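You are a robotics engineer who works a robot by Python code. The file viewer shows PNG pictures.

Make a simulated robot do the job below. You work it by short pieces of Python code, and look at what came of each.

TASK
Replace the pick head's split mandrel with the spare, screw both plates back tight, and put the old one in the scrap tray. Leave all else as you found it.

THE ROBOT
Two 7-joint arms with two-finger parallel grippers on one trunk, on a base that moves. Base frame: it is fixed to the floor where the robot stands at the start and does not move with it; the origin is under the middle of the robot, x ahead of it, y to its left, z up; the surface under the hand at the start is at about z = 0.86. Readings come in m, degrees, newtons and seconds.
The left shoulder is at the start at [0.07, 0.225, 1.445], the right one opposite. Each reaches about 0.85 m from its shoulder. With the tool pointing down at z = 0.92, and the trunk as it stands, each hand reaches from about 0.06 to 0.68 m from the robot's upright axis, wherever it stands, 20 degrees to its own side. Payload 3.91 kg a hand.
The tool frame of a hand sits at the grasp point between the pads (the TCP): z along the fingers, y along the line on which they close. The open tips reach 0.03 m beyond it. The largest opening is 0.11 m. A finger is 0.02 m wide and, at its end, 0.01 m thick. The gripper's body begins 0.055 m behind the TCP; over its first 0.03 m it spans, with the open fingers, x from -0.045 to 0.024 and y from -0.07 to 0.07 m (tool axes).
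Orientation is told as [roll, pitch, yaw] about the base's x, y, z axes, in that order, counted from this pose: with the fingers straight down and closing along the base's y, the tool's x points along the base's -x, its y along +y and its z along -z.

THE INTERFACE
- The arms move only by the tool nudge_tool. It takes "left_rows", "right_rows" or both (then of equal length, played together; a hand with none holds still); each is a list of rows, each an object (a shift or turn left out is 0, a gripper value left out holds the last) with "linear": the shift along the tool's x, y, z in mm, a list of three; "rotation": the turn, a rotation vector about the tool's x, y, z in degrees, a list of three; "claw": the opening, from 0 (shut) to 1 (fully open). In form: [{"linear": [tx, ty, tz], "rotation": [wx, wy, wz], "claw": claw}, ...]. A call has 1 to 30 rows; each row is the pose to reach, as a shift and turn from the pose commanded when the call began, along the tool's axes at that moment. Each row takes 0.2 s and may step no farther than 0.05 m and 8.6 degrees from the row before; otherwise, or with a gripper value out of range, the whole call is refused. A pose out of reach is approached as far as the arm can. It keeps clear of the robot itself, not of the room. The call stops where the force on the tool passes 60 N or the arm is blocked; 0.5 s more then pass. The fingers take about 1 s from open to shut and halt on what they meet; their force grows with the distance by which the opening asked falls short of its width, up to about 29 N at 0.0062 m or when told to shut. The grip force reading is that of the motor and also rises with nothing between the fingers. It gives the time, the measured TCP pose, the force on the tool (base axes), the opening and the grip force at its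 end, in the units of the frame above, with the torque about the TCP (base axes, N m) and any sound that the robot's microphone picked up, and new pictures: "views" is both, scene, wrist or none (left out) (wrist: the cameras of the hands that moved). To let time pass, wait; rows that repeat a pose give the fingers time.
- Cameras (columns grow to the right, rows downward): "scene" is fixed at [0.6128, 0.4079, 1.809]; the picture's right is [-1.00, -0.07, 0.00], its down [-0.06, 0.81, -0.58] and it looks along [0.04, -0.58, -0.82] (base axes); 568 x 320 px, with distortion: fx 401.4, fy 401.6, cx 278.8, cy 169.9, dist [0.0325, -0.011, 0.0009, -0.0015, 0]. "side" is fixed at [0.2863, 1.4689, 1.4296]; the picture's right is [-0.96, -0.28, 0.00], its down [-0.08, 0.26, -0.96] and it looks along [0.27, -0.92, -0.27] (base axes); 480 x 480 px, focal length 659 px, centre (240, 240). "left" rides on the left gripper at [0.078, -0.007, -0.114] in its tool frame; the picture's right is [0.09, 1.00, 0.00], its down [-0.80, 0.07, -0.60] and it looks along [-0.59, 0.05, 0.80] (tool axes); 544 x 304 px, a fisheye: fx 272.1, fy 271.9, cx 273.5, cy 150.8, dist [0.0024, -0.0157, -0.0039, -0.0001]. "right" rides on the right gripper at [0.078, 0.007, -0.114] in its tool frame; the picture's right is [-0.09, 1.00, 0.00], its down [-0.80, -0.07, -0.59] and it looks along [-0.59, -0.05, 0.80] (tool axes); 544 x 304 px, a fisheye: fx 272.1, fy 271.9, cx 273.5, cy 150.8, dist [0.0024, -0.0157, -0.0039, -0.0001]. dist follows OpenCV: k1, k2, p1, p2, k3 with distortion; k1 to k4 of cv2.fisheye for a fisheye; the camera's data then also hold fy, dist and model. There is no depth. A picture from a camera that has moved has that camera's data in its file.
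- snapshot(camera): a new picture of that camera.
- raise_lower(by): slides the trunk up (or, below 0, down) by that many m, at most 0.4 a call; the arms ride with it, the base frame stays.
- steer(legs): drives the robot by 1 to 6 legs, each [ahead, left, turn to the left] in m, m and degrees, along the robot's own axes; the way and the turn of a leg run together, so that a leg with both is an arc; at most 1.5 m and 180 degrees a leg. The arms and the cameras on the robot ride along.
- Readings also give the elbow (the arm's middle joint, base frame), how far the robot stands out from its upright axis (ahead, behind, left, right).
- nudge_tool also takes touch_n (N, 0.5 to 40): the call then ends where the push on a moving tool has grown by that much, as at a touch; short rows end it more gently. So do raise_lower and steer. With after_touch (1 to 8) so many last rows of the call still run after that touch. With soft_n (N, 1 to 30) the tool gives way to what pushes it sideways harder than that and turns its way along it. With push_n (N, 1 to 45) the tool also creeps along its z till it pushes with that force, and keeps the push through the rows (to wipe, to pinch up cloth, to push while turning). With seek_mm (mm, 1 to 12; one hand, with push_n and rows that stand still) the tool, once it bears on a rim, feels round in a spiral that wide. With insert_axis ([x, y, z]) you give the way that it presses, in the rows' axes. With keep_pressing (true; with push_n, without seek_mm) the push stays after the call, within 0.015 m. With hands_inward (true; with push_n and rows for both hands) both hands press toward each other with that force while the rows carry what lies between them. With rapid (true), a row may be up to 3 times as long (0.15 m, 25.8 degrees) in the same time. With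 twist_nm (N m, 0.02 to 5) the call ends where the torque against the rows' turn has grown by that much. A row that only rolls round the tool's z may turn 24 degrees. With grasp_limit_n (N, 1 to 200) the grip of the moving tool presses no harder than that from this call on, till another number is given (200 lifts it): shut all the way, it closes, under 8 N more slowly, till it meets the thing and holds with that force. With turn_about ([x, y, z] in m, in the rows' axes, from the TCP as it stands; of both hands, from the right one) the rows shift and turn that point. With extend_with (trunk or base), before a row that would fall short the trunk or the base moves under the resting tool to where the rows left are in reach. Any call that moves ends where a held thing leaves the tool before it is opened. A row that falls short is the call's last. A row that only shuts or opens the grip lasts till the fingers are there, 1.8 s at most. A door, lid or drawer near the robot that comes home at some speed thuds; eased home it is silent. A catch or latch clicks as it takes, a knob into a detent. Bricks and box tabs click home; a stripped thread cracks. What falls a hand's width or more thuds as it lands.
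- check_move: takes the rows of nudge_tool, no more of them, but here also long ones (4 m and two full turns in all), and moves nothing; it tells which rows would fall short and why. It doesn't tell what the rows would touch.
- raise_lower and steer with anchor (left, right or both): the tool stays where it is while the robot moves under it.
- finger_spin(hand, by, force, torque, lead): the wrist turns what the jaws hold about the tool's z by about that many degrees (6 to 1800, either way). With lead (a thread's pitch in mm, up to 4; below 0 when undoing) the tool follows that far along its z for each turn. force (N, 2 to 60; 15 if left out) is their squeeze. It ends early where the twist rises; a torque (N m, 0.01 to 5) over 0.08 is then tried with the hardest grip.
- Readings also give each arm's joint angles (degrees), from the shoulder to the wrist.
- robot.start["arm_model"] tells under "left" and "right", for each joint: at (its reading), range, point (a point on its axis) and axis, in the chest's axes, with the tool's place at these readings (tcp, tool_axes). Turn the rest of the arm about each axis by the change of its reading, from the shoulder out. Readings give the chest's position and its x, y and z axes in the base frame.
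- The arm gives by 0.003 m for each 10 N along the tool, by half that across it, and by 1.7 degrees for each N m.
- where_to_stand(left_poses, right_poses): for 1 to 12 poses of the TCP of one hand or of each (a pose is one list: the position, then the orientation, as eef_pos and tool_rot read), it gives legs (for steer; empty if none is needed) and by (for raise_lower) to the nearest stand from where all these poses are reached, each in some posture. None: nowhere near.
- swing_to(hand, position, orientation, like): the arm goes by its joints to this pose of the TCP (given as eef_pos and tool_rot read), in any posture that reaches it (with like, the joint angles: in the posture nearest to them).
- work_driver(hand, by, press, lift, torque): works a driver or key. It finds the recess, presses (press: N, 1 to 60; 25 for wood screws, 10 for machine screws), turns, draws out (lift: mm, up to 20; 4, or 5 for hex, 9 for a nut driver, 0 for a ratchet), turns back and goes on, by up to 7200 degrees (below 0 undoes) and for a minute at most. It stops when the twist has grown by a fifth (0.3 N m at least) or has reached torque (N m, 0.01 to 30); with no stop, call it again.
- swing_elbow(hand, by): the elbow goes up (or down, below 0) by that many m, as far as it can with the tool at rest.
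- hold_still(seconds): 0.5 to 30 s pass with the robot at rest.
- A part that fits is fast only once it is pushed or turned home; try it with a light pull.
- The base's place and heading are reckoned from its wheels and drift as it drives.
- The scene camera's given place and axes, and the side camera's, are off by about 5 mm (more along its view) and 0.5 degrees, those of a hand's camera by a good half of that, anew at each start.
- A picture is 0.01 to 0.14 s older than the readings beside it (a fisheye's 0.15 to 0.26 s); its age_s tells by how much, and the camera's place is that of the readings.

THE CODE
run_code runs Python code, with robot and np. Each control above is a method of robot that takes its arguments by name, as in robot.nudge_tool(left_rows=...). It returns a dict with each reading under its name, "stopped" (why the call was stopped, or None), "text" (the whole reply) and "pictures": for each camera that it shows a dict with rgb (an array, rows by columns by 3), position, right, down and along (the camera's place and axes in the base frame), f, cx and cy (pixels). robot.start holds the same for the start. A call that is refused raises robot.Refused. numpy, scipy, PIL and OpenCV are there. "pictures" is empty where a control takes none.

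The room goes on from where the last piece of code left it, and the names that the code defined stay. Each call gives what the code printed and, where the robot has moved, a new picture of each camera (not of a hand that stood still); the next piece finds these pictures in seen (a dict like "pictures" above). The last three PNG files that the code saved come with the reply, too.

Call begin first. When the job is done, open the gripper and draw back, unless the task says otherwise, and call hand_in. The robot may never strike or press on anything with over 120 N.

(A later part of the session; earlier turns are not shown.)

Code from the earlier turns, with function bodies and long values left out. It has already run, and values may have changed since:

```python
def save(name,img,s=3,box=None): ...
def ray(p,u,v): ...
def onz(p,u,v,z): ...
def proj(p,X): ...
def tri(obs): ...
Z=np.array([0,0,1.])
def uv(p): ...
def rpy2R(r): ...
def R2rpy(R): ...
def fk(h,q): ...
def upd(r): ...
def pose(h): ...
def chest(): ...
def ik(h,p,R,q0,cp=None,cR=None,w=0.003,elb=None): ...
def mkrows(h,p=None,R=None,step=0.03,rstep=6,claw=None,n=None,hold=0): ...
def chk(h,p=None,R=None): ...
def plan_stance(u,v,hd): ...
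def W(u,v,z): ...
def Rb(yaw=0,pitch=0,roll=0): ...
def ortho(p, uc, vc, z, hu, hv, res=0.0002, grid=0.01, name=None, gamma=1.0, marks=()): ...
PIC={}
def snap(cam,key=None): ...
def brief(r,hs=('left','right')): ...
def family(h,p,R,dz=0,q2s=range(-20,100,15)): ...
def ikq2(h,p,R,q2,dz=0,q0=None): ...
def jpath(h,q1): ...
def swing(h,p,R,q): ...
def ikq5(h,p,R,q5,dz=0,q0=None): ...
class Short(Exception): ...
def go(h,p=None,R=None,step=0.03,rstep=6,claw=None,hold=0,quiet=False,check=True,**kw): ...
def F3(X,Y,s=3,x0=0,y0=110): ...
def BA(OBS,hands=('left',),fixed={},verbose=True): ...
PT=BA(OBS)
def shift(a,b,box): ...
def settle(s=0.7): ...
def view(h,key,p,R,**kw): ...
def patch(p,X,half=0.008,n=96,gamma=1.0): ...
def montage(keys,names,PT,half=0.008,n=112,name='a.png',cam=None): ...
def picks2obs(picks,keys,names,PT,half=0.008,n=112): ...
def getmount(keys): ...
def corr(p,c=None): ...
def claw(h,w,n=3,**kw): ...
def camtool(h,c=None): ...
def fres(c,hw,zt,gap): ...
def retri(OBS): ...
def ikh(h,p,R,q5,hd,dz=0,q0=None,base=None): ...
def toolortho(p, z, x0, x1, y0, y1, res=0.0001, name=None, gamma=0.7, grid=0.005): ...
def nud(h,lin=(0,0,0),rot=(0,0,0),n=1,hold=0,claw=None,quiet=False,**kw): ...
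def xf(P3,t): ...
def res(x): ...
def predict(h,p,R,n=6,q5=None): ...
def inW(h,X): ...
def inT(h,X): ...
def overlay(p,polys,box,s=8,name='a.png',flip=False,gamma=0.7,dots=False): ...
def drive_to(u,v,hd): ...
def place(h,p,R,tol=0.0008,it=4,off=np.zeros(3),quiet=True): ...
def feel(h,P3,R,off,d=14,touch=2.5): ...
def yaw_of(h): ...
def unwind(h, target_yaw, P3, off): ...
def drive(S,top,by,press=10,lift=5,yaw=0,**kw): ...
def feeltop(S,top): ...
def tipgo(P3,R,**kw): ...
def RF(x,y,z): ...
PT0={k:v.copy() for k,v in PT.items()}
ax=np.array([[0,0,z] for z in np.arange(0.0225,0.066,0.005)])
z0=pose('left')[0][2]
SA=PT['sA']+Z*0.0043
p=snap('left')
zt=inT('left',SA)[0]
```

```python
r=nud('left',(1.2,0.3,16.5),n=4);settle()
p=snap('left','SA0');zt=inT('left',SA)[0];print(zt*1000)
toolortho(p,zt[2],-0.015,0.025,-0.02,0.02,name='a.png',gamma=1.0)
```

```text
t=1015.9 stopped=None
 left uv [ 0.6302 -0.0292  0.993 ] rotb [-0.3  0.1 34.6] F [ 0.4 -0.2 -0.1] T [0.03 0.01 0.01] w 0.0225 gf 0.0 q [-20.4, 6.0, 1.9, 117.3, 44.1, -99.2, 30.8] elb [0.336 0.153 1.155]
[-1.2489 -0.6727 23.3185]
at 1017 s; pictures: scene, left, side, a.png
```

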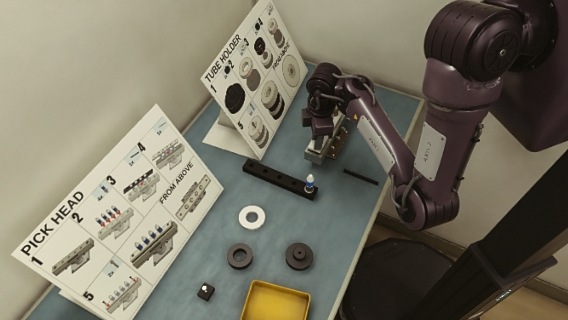

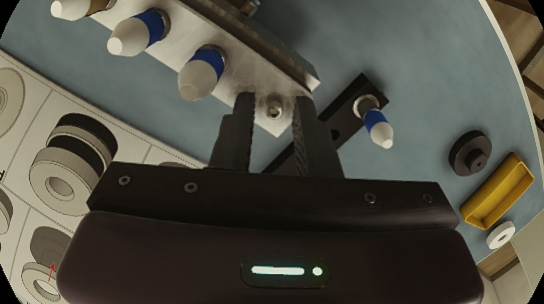

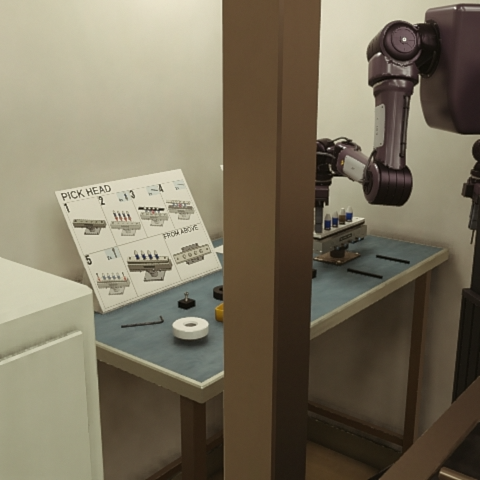

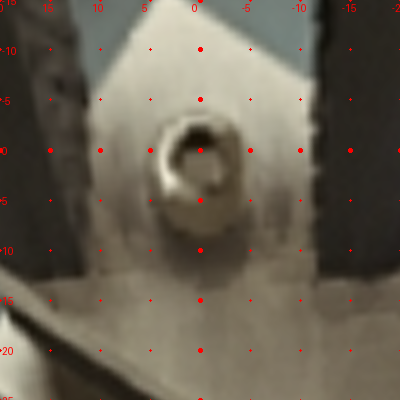

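```python
nud('left',(0.6,0,0.3),quiet=True)
claw('left',0.012);r=claw('left',0.0,n=3);r=settle();brief(r,['left'])
SA_GRIP=pose('left');snap('left','SA1')
r=nud('left',(0,0,-38),n=25,touch_n=4)
settle();p=snap('left','SA2')
save('a.png',np.hstack([PIC[k]['rgb'][::-1,::-1][150:250,220:320] for k in ['SA1','SA2']]),8)
```

```text
t=1020.0 stopped=None
 left uv [ 0.6306 -0.029   0.9944] rotb [-0.3  0.1 34.6] F [ 1.5 -2.3  0.9] T [-0.05 -0.06 -0.01] w 0.0090 gf 28.8 q [-20.5, 6.0, 1.8, 117.5, 44.1, -99.2, 30.8] elb [0.34  0.154 1.158]
t=1021.0 stopped=stopped in row 3 (left hand): the force on the tool changed by as much as was asked; the commanded pose now lies on the row's line, as far along as the tool got
 left uv [ 0.6307 -0.029   0.9944] rotb [-0.3  0.1 34.8] F [ 1.1 -0.5  1.1] T [-0.03 -0.07 -0.01] w 0.0090 gf 28.7 q [-20.5, 6.1, 1.8, 117.5, 44.1, -99.3, 31.0] elb [0.338 0.152 1.157]
  >> stopped in row 3 (left hand): the force on the tool changed by as much as was asked; the commanded pose now lies on the row's line, as far along as the tool got
at 1022 s; pictures: scene, left, side, a.png
```

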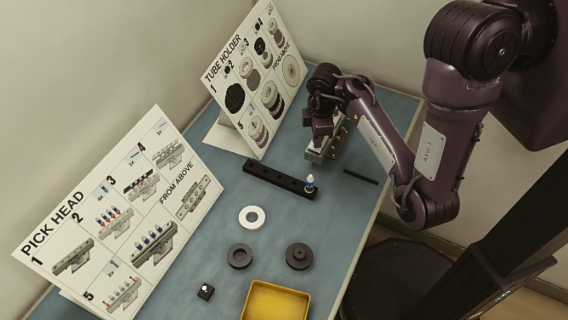

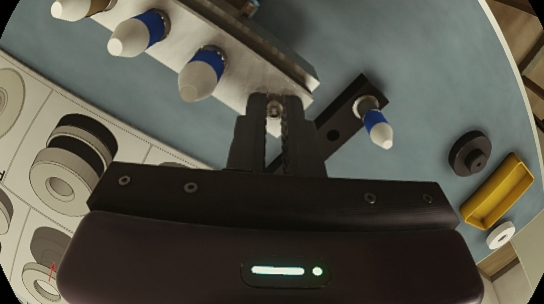

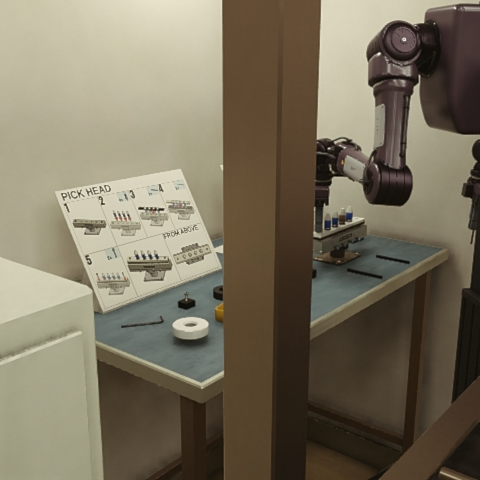

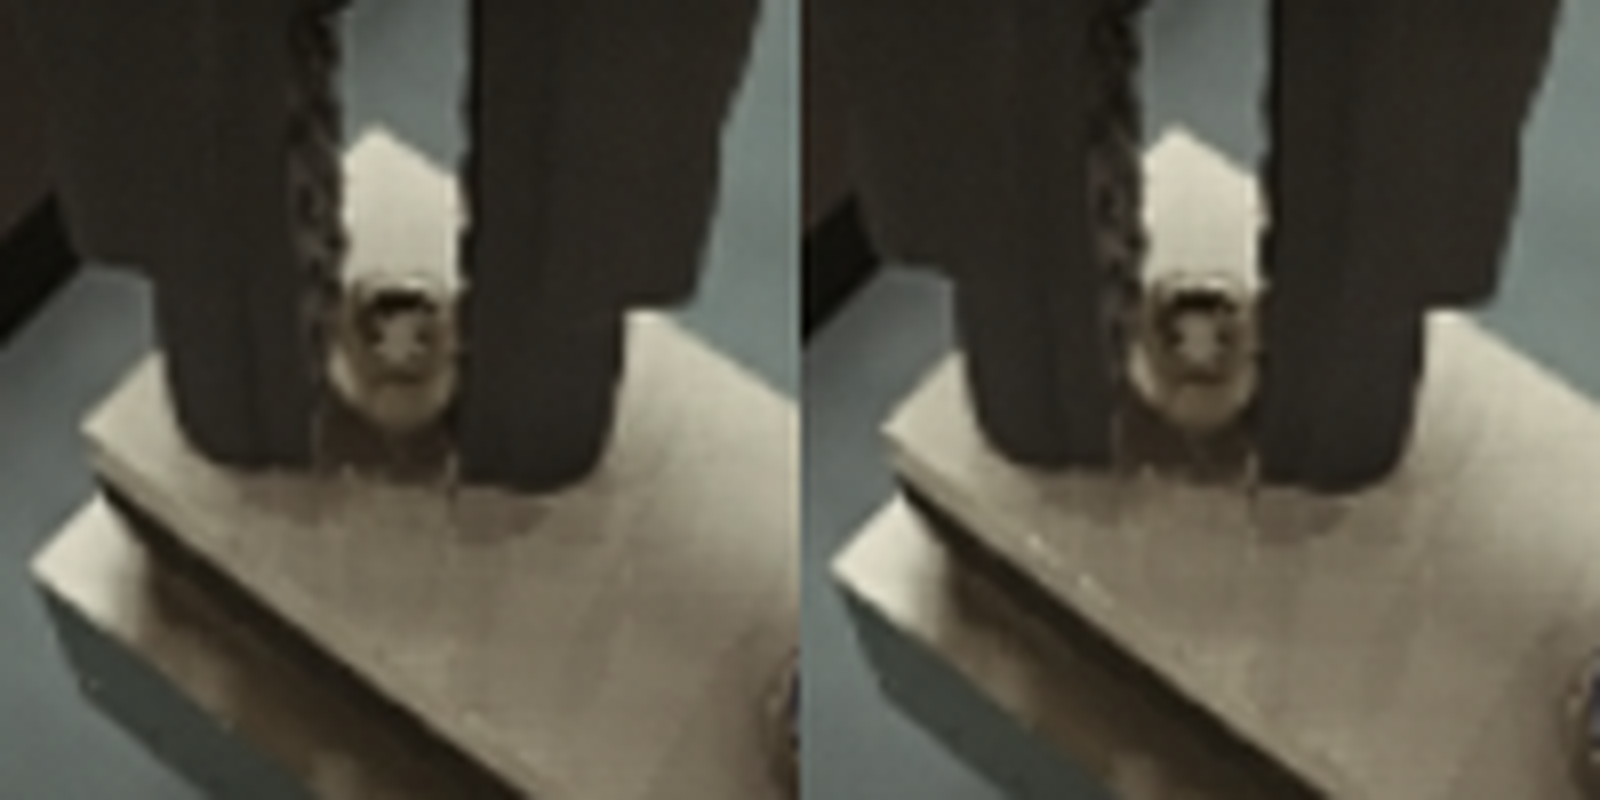

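```python
print([l for l in r['text'].split('\n') if 'allow' in l])
r=upd(robot.finger_spin(hand='left',by=-720,force=15,lead=-0.8)); brief(r,['left'])
settle();p=snap('left','SA3');save('a.png',p['rgb'][::-1,::-1][140:260,210:330],7)
```

```text
["left joints allow a turn about the tool's z of: [20.0, -160.0]"]
t=1029.0 stopped=it has come off its thread and is still held
 left uv [ 0.6298 -0.0295  0.9985] rotb [  0.5   0.1 174.8] F [0.1 0.3 0.2] T [ 0.01 -0.01 -0.01] w 0.0093 gf 15.5 q [-15.8, 19.1, -10.1, 114.4, 74.7, -105.9, 155.9] elb [0.398 0.184 1.163]
  >> fingers rolled: -140.0
  >> strokes: 2
  >> stopped: it has come off its thread and is still held
at 1030 s; pictures: scene, left, side, a.png
```

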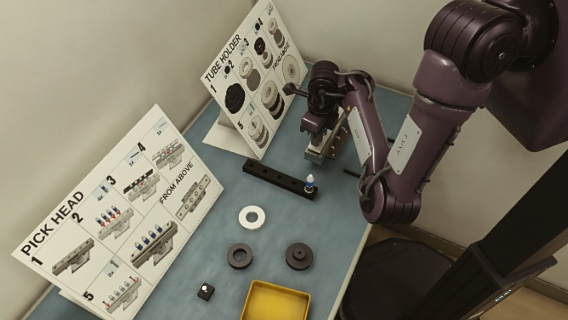

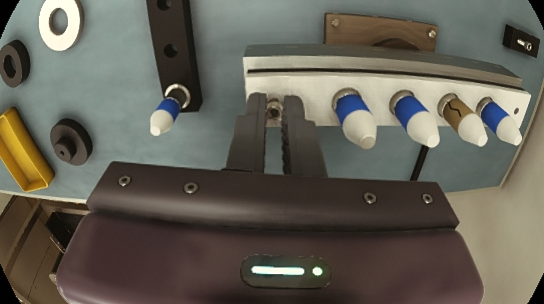

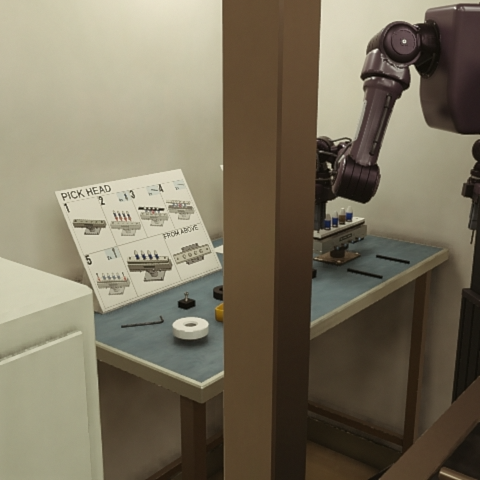

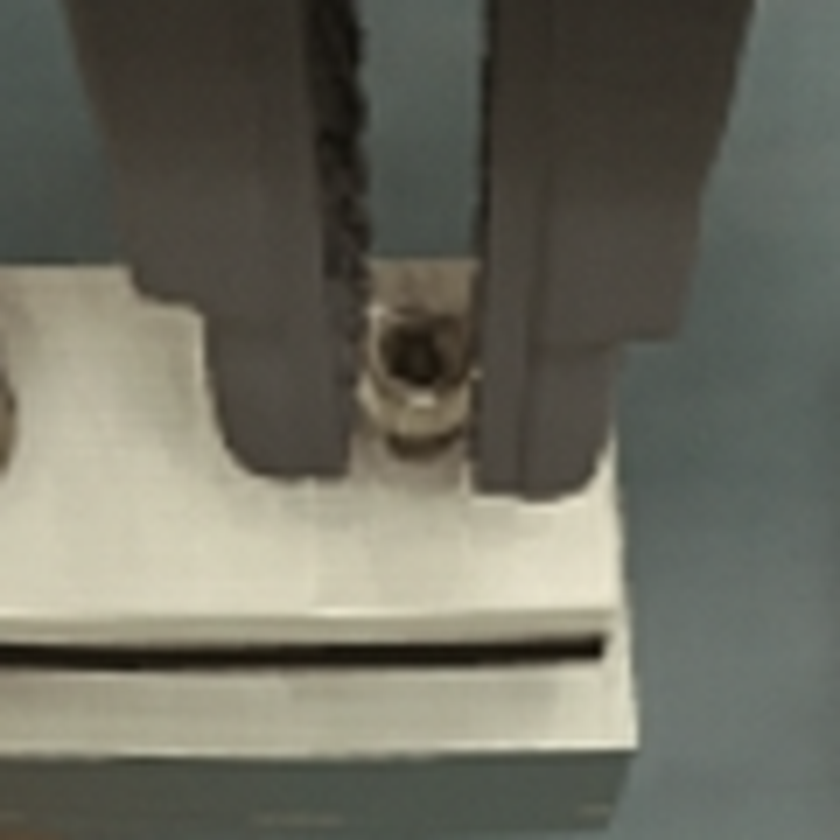

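```python
r=claw('left',0.0,n=2,grasp_limit_n=200)
r=nud('left',(0,0,-35),n=24,touch_n=4)
settle();p=snap('left','SA4')
overlay(p,[inW('left',ax)],(250,65,300,130),12,'a.png',flip=True,dots=True,gamma=0.9)
```

```text
t=1035.5 stopped=None
 left uv [ 0.6311 -0.0275  1.0338] rotb [  0.5   0.  174.8] F [ 0.1  0.4 -1. ] T [-0.03  0.01 -0.01] w 0.0089 gf 29.2 q [-17.1, 23.9, -9.5, 121.0, 67.6, -111.4, 165.5] elb [0.408 0.202 1.176]
at 1036 s; pictures: scene, left, side, a.png
```

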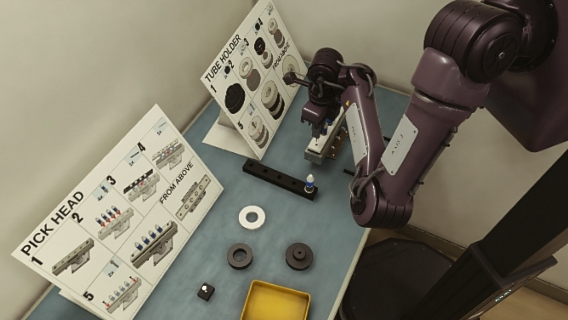

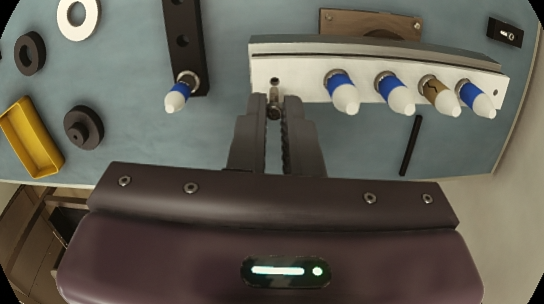

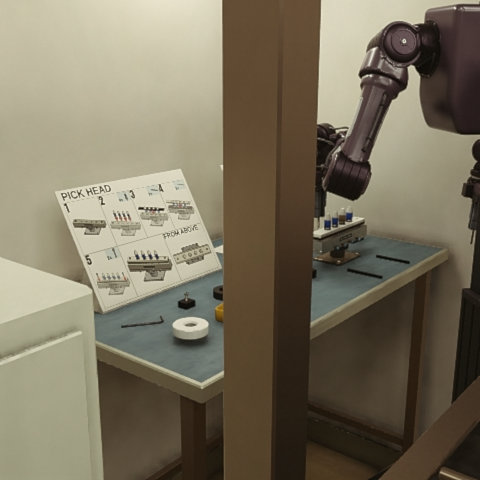

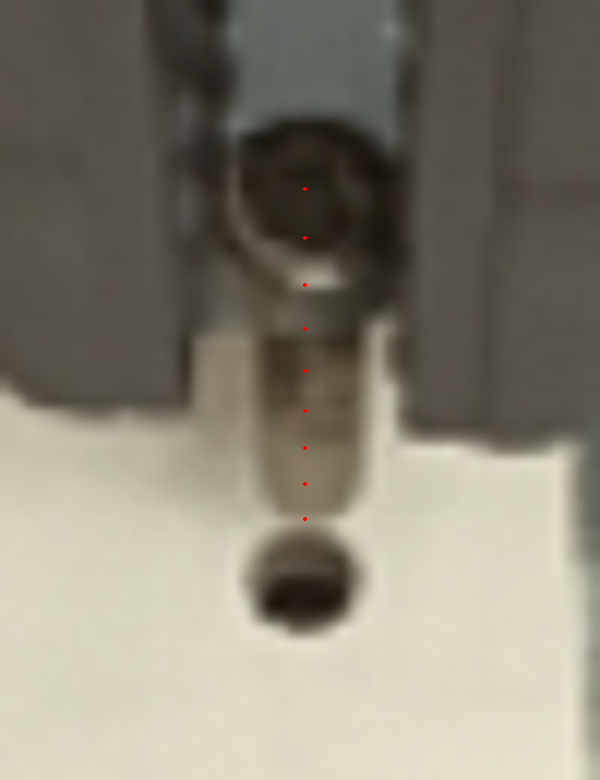

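```python
r=go('left',W(0.65,-0.02,1.035),Rb(110,0),quiet=True)
r=go('left',W(0.69,-0.03,1.035),Rb(45,0),quiet=True)
r=go('left',W(0.695,-0.31,1.03),Rb(20,0),quiet=True)
r=go('left',W(0.695,-0.355,0.97),Rb(10,0))
STIP=np.array([0.0005,-0.0002,0.057])
place('left',PT['k2']+Z*0.016,Rb(10,0),off=STIP,quiet=False)
p=snap('left','HK6');zt=inT('left',PT['k2'])[0];print(zt*1000)
toolortho(p,zt[2],-0.02,0.02,-0.02,0.045,name='a.png',gamma=0.5)
```

```text
t=1045.7 stopped=None
 left uv [ 0.6965 -0.3562  0.9676] rotb [ 0.2  0.  10. ] F [-0.5 -0.   0.6] T [0.06 0.03 0.04] w 0.0089 gf 28.8 q [30.0, -8.7, -13.5, 56.0, 14.5, -87.1, 51.1] elb [ 0.478 -0.07   1.196]
t=1050.6 stopped=None
 left uv [ 0.6946 -0.3579  0.9469] rotb [-0.3  0.   9.6] F [ 0.2 -0.6 -0.5] T [0.01 0.01 0.03] w 0.0089 gf 29.3 q [30.6, -9.4, -12.3, 51.7, 13.8, -83.0, 50.8] elb [ 0.476 -0.075  1.199]
place err [-1.2  0.6 -0.1] iters 4
[-0.5461 -0.9142 72.8734]
at 1051 s; pictures: scene, left, side, a.png
```

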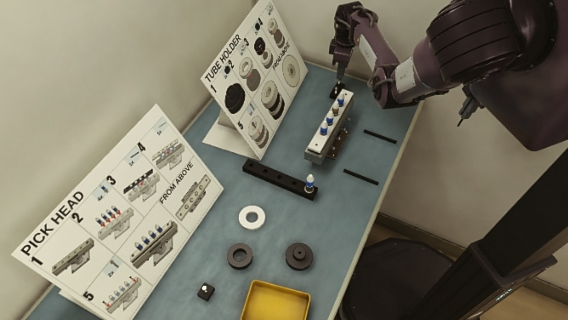

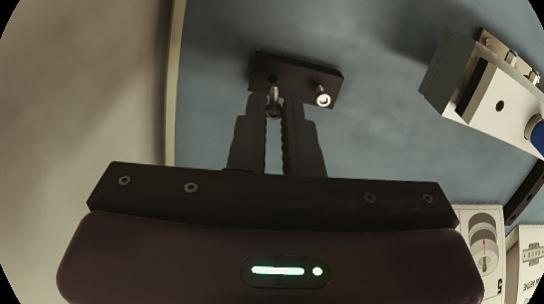

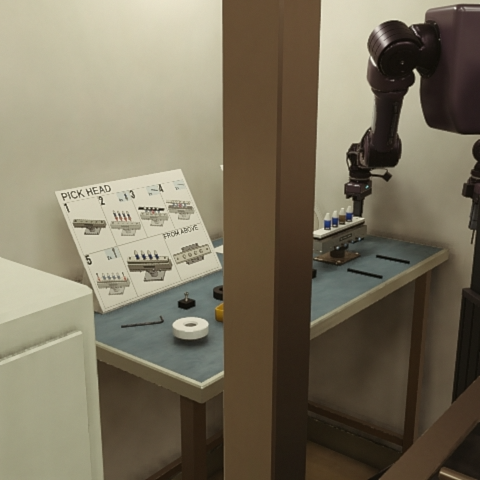

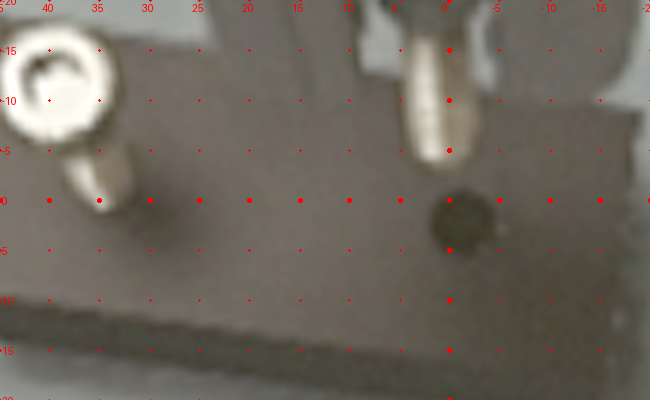

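```python
r=nud('left',(1.6,-1.4,10),n=4,quiet=True);settle()
p=snap('left','HK7');zt=inT('left',PT['k2'])[0];print(zt*1000)
toolortho(p,zt[2],-0.02,0.02,-0.02,0.045,name='a.png',gamma=0.5)
```

```text
[ 0.2002 -0.0106 63.9686]
at 1052 s; pictures: scene, left, side, a.png
```

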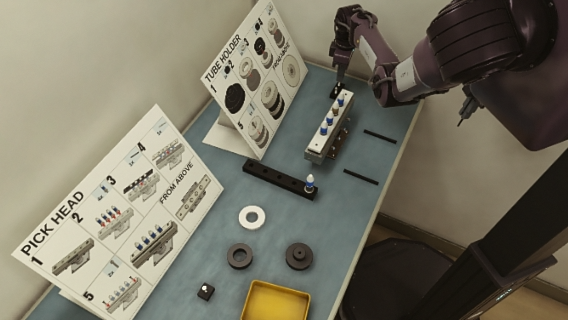

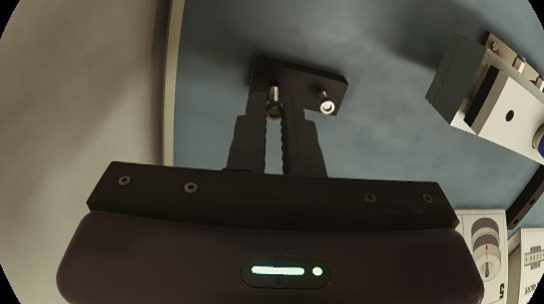

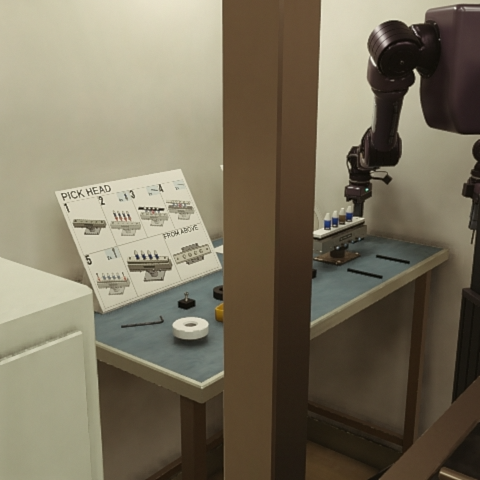

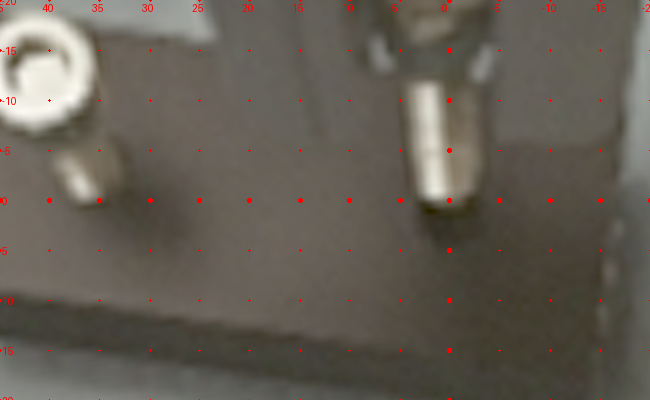

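```python
z0=pose('left')[0][2]
r=nud('left',(0.3,0,24),n=30,touch_n=2.5);settle()
print('went',(z0-pose('left')[0][2])*1000)
p=snap('left','HK8');zt=inT('left',PT['k2'])[0];print(zt*1000)
toolortho(p,zt[2],-0.02,0.02,-0.02,0.045,name='a.png',gamma=0.5)
```

```text
t=1054.1 stopped=stopped in row 6 (left hand): the force on the tool changed by as much as was asked; the commanded pose now lies on the row's line, as far along as the tool got
 left uv [ 0.6964 -0.3588  0.9343] rotb [-0.3  0.1  9.6] F [-0.5 -0.4 -0.1] T [ 0.   -0.01  0.03] w 0.0089 gf 28.6 q [31.6, -9.9, -11.6, 48.2, 13.4, -80.6, 51.0] elb [ 0.479 -0.079  1.204]
  >> stopped in row 6 (left hand): the force on the tool changed by as much as was asked; the commanded pose now lies on the row's line, as far along as the tool got
went 3.6999999999999256
[ 1.0248 -0.0251 60.2686]
at 1055 s; pictures: scene, side, a.png
```

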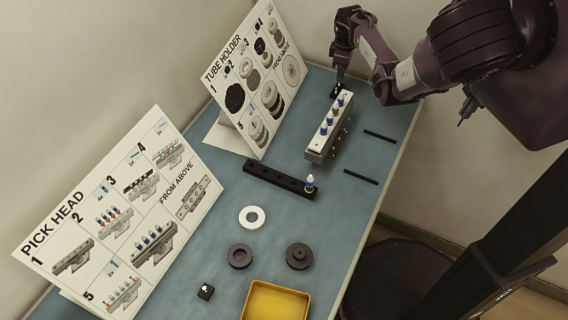

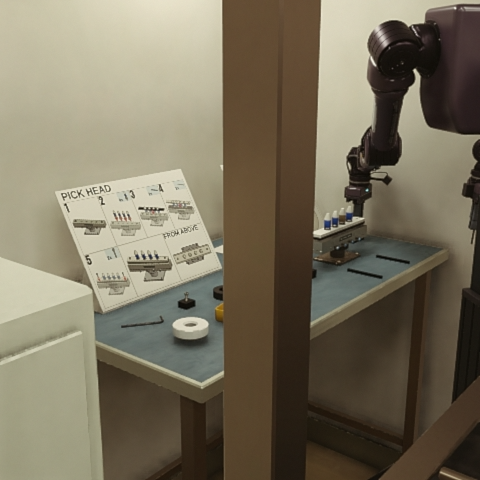

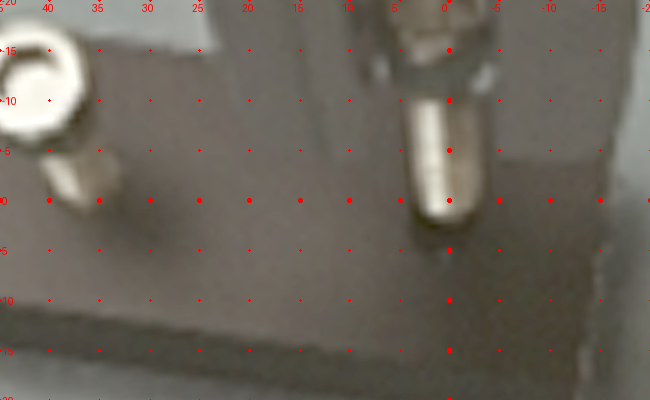

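```python
nud('left',(0,0,-1.5),quiet=True)
nud('left',(1.2,0.6,0),quiet=True);settle(0.5)
p=snap('left');zt=inT('left',PT['k2'])[0];toolortho(p,zt[2],-0.02,0.02,-0.02,0.045,name='b.png',gamma=0.5)
z0=pose('left')[0][2]
r=nud('left',(0,0,21),n=30,touch_n=2.5);settle()
print('went',(z0-pose('left')[0][2])*1000)
p=snap('left','HK8');zt=inT('left',PT['k2'])[0];print(zt*1000)
toolortho(p,zt[2],-0.02,0.02,-0.02,0.045,name='a.png',gamma=0.5)
```

```text
t=1062.5 stopped=stopped in row 28 (left hand): the force on the tool changed by as much as was asked; the commanded pose now lies on the row's line, as far along as the tool got
 left uv [ 0.6931 -0.3587  0.9192] rotb [-0.2  0.1  9.6] F [-0.8  0.1 -0.1] T [-0.    0.01  0.01] w 0.0089 gf 28.7 q [32.3, -10.4, -10.8, 44.4, 12.9, -77.5, 51.2] elb [ 0.48  -0.082  1.205]
  >> stopped in row 28 (left hand): the force on the tool changed by as much as was asked; the commanded pose now lies on the row's line, as far along as the tool got
went 17.900000000000027
[-2.0406 -0.7881 45.2622]
at 1063 s; pictures: scene, left, side, b.png, a.png
```

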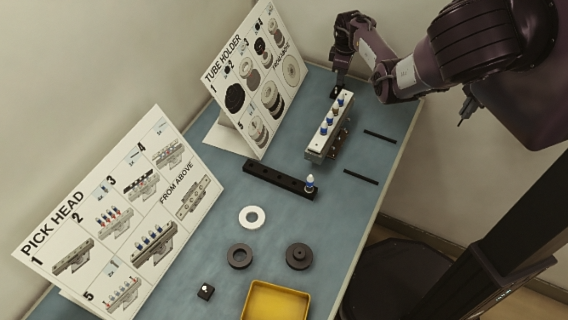

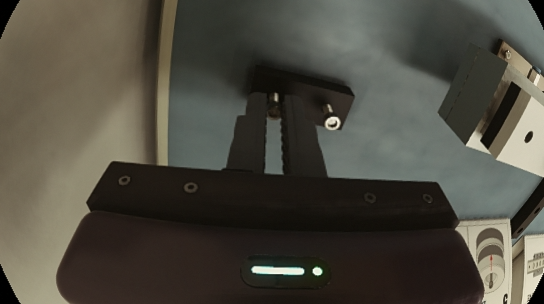

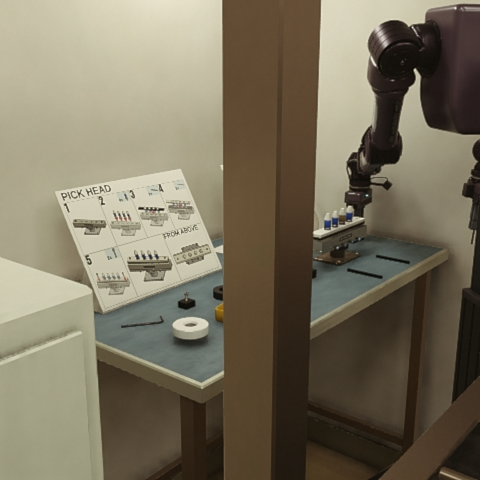

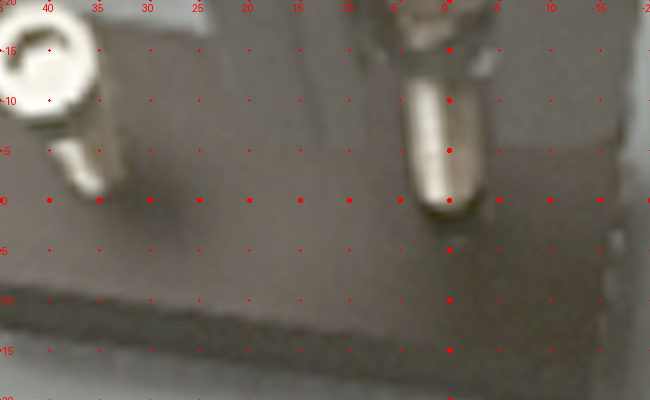

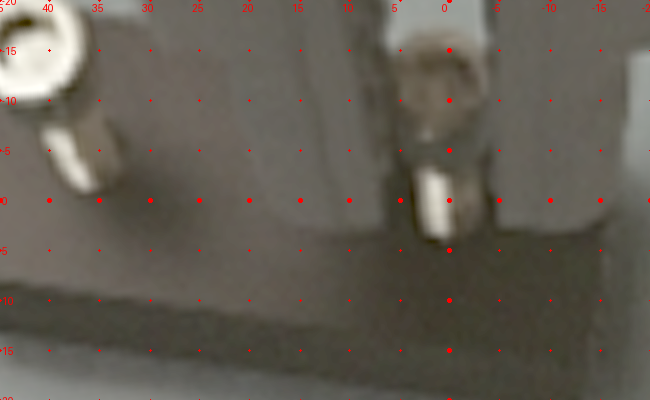

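```python
K2_GRIP=pose('left')
claw('left',0.020);settle(0.5)
nud('left',(0,0,-30),n=4,quiet=True)
r=go('left',W(0.693,-0.345,1.02),Rb(15,0),quiet=True);settle(0.5);snap('left','HK9')
r=go('left',W(0.68,-0.27,1.055),Rb(45,0),quiet=True)
PC=(PT['sA']+PT['sB'])/2; PC[2]=0.960; print(uv(PC))
RP=Rb(91.0,0)
claw('left',0.046)
r=go('left',PC+Z*0.095,RP)
place('left',PC+Z*0.045,RP,quiet=False)
p=snap('left','P0');zt=inT('left',PC)[0];print(zt*1000)
toolortho(p,zt[2],-0.05,0.065,-0.04,0.04,name='a.png',gamma=1.0)
```

```text
[ 0.6336 -0.1372  0.96  ]
t=1073.0 stopped=None
 left uv [ 0.634  -0.1361  1.0552] rotb [ 0.1  0.1 90.5] F [-0.6  0.3 -0.4] T [ 0.   -0.01  0.03] w 0.0457 gf 0.0 q [-0.1, 21.6, -23.2, 114.4, 53.7, -114.9, 104.0] elb [0.463 0.141 1.165]
t=1078.0 stopped=None
 left uv [ 0.6337 -0.1379  1.0056] rotb [ 0.2  0.3 91.2] F [-0.9 -0.2  0. ] T [ 0.01 -0.01  0.  ] w 0.0457 gf 0.0 q [-3.1, 14.6, -20.5, 107.3, 55.8, -105.4, 97.6] elb [0.43  0.127 1.15 ]
place err [ 0.1 -0.7  0.6] iters 4
[-0.8974 -0.097  45.5959]
at 1078 s; pictures: scene, left, side, a.png
```

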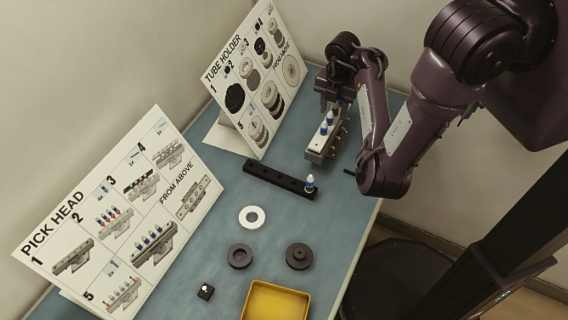

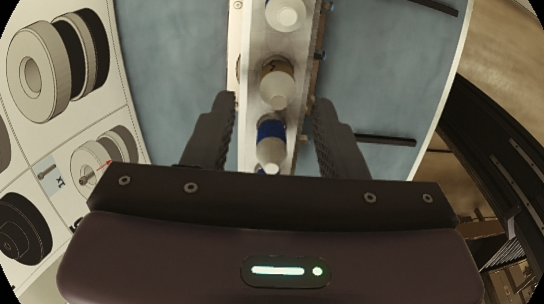

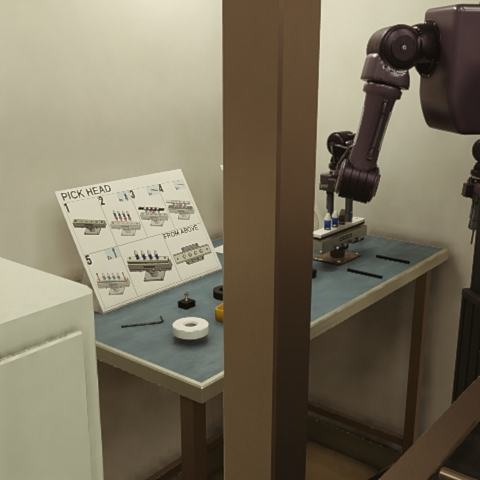

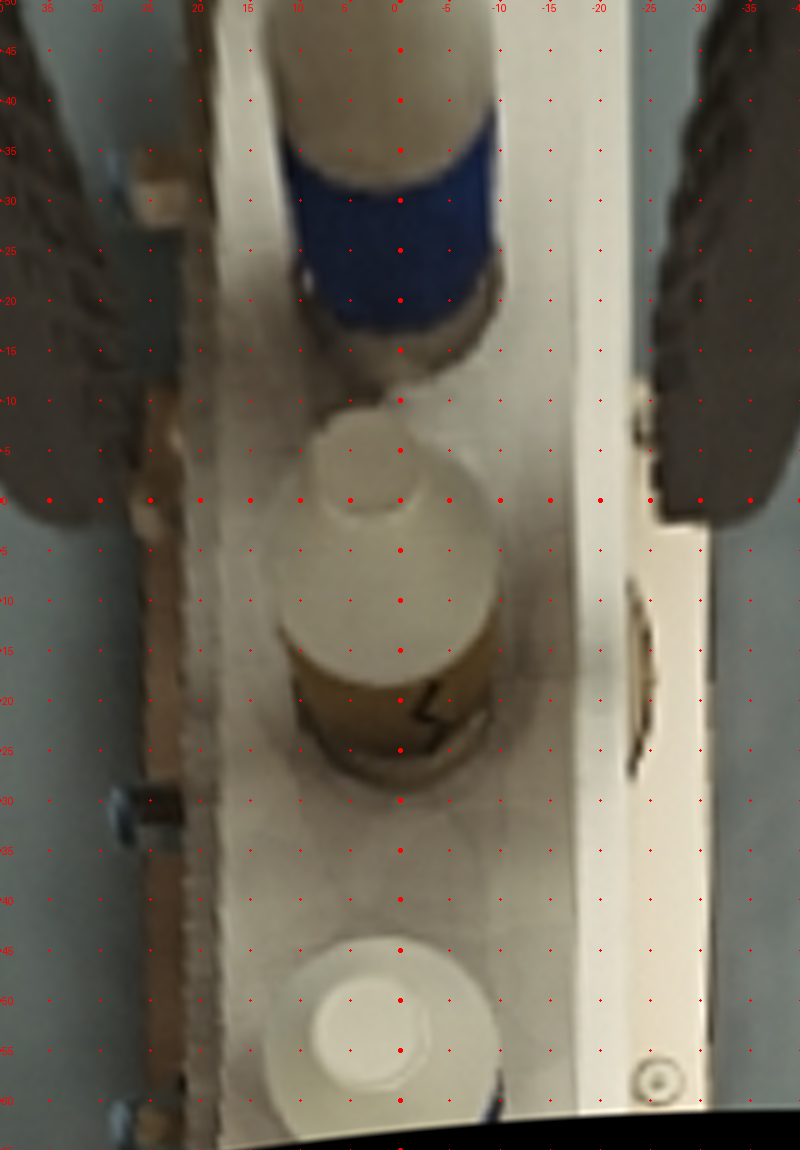

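```python
claw('left',0.043)
nud('left',(-0.6,0.2,20),n=5,quiet=True);settle(0.5)
r=nud('left',(0,0,15),n=30,touch_n=2.5);settle()
p=snap('left','P1');zt=inT('left',PC)[0];print(zt*1000)
toolortho(p,zt[2],-0.04,0.05,-0.04,0.04,name='a.png',gamma=0.8)
```

```text
t=1087.5 stopped=stopped in row 30 (left hand): the force on the tool changed by as much as was asked; the commanded pose now lies on the row's line, as far along as the tool got
 left uv [ 0.633  -0.1374  0.9698] rotb [-0.3  0.  91.1] F [ 0.2 -0.2 -0.5] T [ 0.03 -0.01  0.01] w 0.0428 gf 0.1 q [-4.9, 8.9, -17.2, 102.2, 56.1, -98.2, 92.9] elb [0.404 0.111 1.146]
  >> stopped in row 30 (left hand): the force on the tool changed by as much as was asked; the commanded pose now lies on the row's line, as far along as the tool got
[-0.2372 -0.7054  9.8038]
at 1088 s; pictures: scene, left, side, a.png
```

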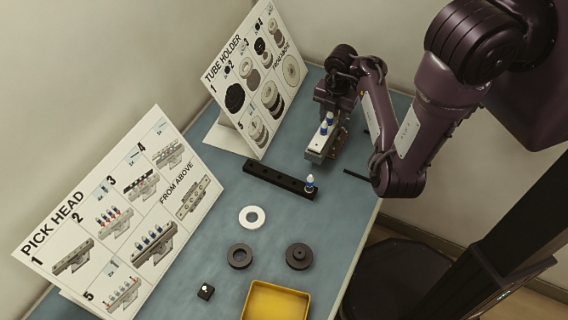

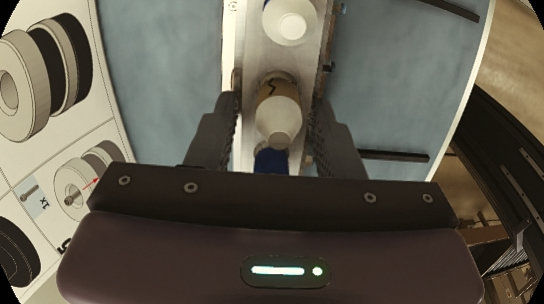

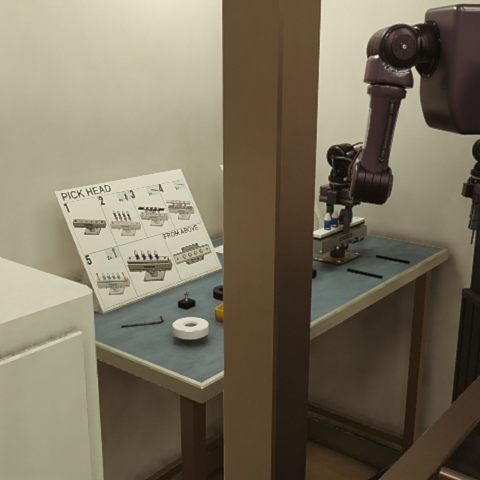

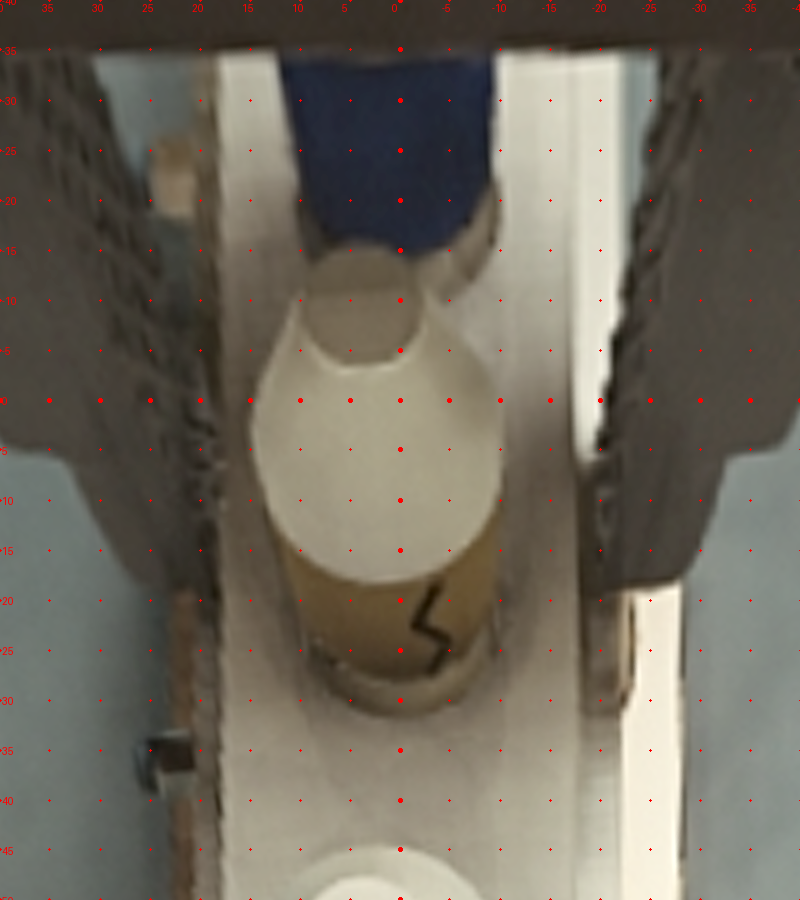

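```python
LEDGE=pose('left')
def zat(p,px,X):
    p=corr(p);d=ray(p,*px);o=p['position'];t=((X-o)[:2]@d[:2])/(d[:2]@d[:2]);return (o+t*d)[2]
for nm,xy in dict(wtop=(513,388),wbot=(514,438),bbot=(515,484)).items():
    print(nm,zat(PIC['L3'],F3(*xy,5,100,110),PT0['cNL']))
print('body',zat(PIC['L3'],F3(495,535,5,100,110),PT0['cNL']+W(-0.0065,0.003,0)))
im=PIC['L3']['rgb'][::-1,::-1][165:235,185:345]
save('a.png',(255*(im/255.)**0.5).astype(np.uint8),10)
im=PIC['V2']['rgb'][::-1,::-1][150:210,280:345]
save('b.png',(255*(im/255.)**0.5).astype(np.uint8),12)
```

```text
wtop 0.9595605280168393
wbot 0.9518620705680811
bbot 0.9446143706903278
body 0.938938915691872
at 1088 s; pictures: a.png, b.png
```

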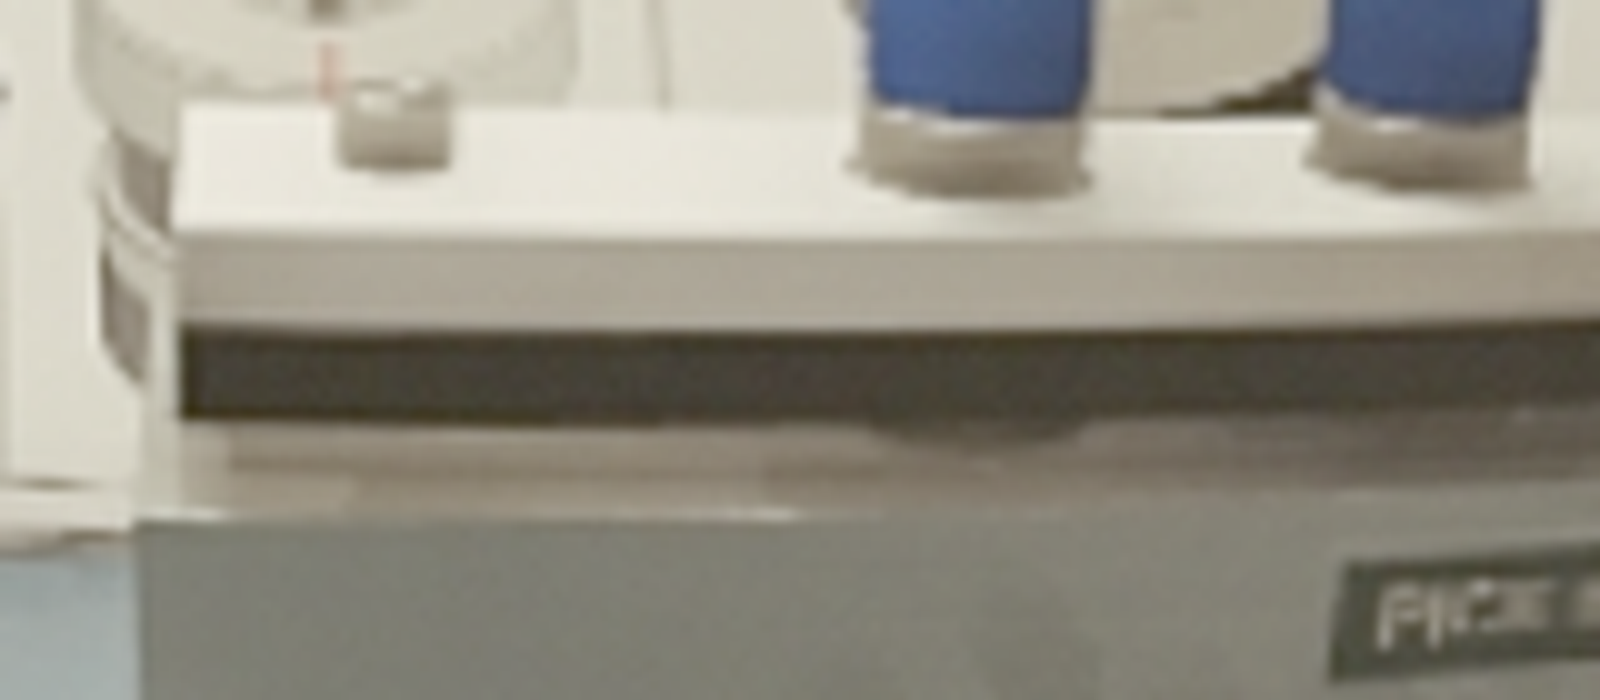

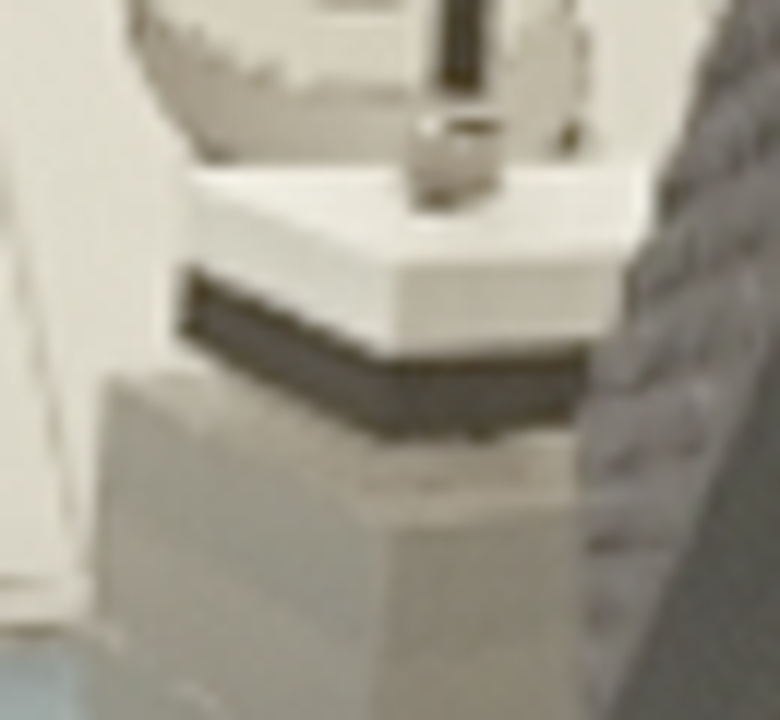

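```python
nud('left',(0.8,0,-13.5),n=4,quiet=True);r=settle();brief(r,['left'])
claw('left',0.039);r=claw('left',0.0,n=3);r=settle();brief(r,['left'])
W_GRIP=pose('left');snap('left','W0')
r=nud('left',(0,0,-8),n=8,touch_n=6,quiet=True);r=settle(1.0);brief(r,['left'])
snap('left','W1')
save('a.png',robot.snapshot(camera='side')['pictures']['side']['rgb'][190:270,305:385],10)
```

```text
t=1090.1 stopped=None
 left uv [ 0.6308 -0.1385  0.9837] rotb [-0.3  0.  91.1] F [-0.3  0.6  0.8] T [0.01 0.   0.02] w 0.0428 gf 0.1 q [-4.2, 11.4, -19.1, 104.2, 56.2, -101.0, 95.1] elb [0.414 0.116 1.147]
t=1093.0 stopped=None
 left uv [ 0.6321 -0.1391  0.9833] rotb [-0.1 -0.1 91.1] F [-0.1  0.5  1. ] T [-0.13 -0.05  0.07] w 0.0353 gf 28.6 q [-4.0, 11.4, -19.1, 104.1, 56.1, -101.2, 95.2] elb [0.414 0.114 1.146]
t=1095.8 stopped=None
 left uv [ 0.6341 -0.1372  0.9917] rotb [-0.1 -0.1 91. ] F [-0.2  0.2 -0.9] T [ 0.02  0.02 -0.04] w 0.0353 gf 29.0 q [-3.6, 12.8, -19.7, 105.2, 56.0, -102.9, 96.2] elb [0.418 0.117 1.148]
at 1096 s; pictures: scene, left, side, a.png
```

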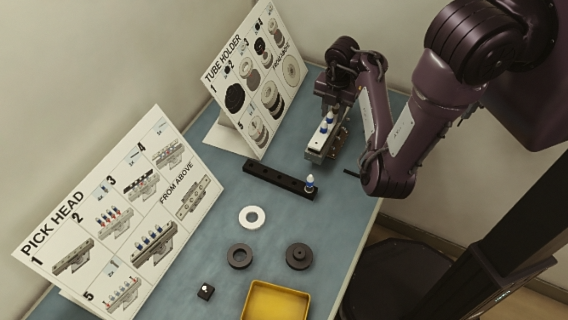

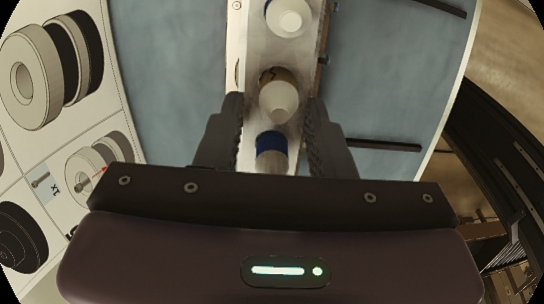

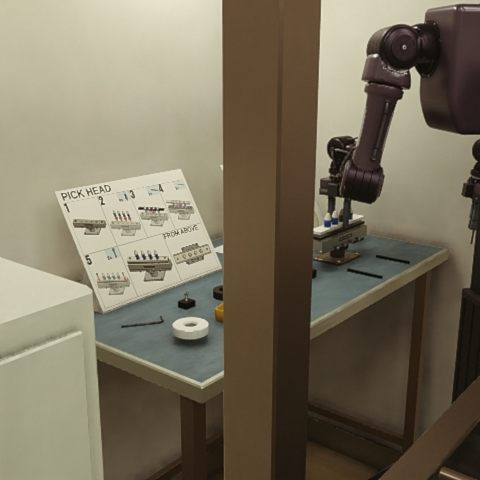

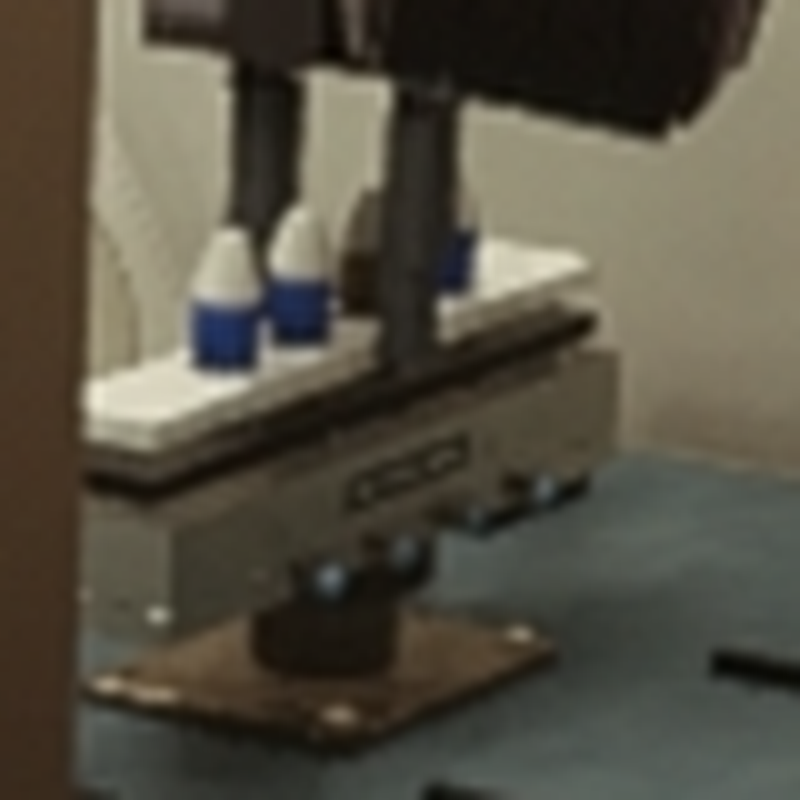

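```python
for k,d in enumerate([18,18,18]):
    r=nud('left',(0,0,-d),n=12,touch_n=4,quiet=True)
    if r['stopped']: brief(r,['left']);break
    r=settle(0.6);brief(r,['left']);snap('left','W%d'%(k+2))
save('a.png',robot.snapshot(camera='side')['pictures']['side']['rgb'][180:270,305:385],9)
```

```text
t=1099.2 stopped=None
 left uv [ 0.6343 -0.1378  1.0099] rotb [-0.1 -0.1 91.1] F [-0.9  0.3 -0.8] T [-0.03 -0.    0.  ] w 0.0353 gf 29.2 q [-2.7, 15.7, -21.2, 108.0, 55.5, -106.5, 98.8] elb [0.431 0.128 1.151]
t=1102.6 stopped=None
 left uv [ 0.6333 -0.1377  1.0268] rotb [-0.1 -0.1 91.1] F [-0.5  0.1 -0.1] T [ 0.02  0.03 -0.01] w 0.0353 gf 29.6 q [-1.8, 18.3, -22.5, 110.7, 54.9, -109.7, 101.5] elb [0.447 0.131 1.157]
t=1106.0 stopped=None
 left uv [ 0.633  -0.1368  1.0473] rotb [-0.1 -0.1 91.1] F [-0.3 -0.  -1. ] T [ 0.01  0.04 -0.01] w 0.0353 gf 29.5 q [-0.6, 20.7, -23.1, 113.3, 53.9, -113.2, 103.8] elb [0.456 0.136 1.16 ]
at 1106 s; pictures: scene, left, side, a.png
```

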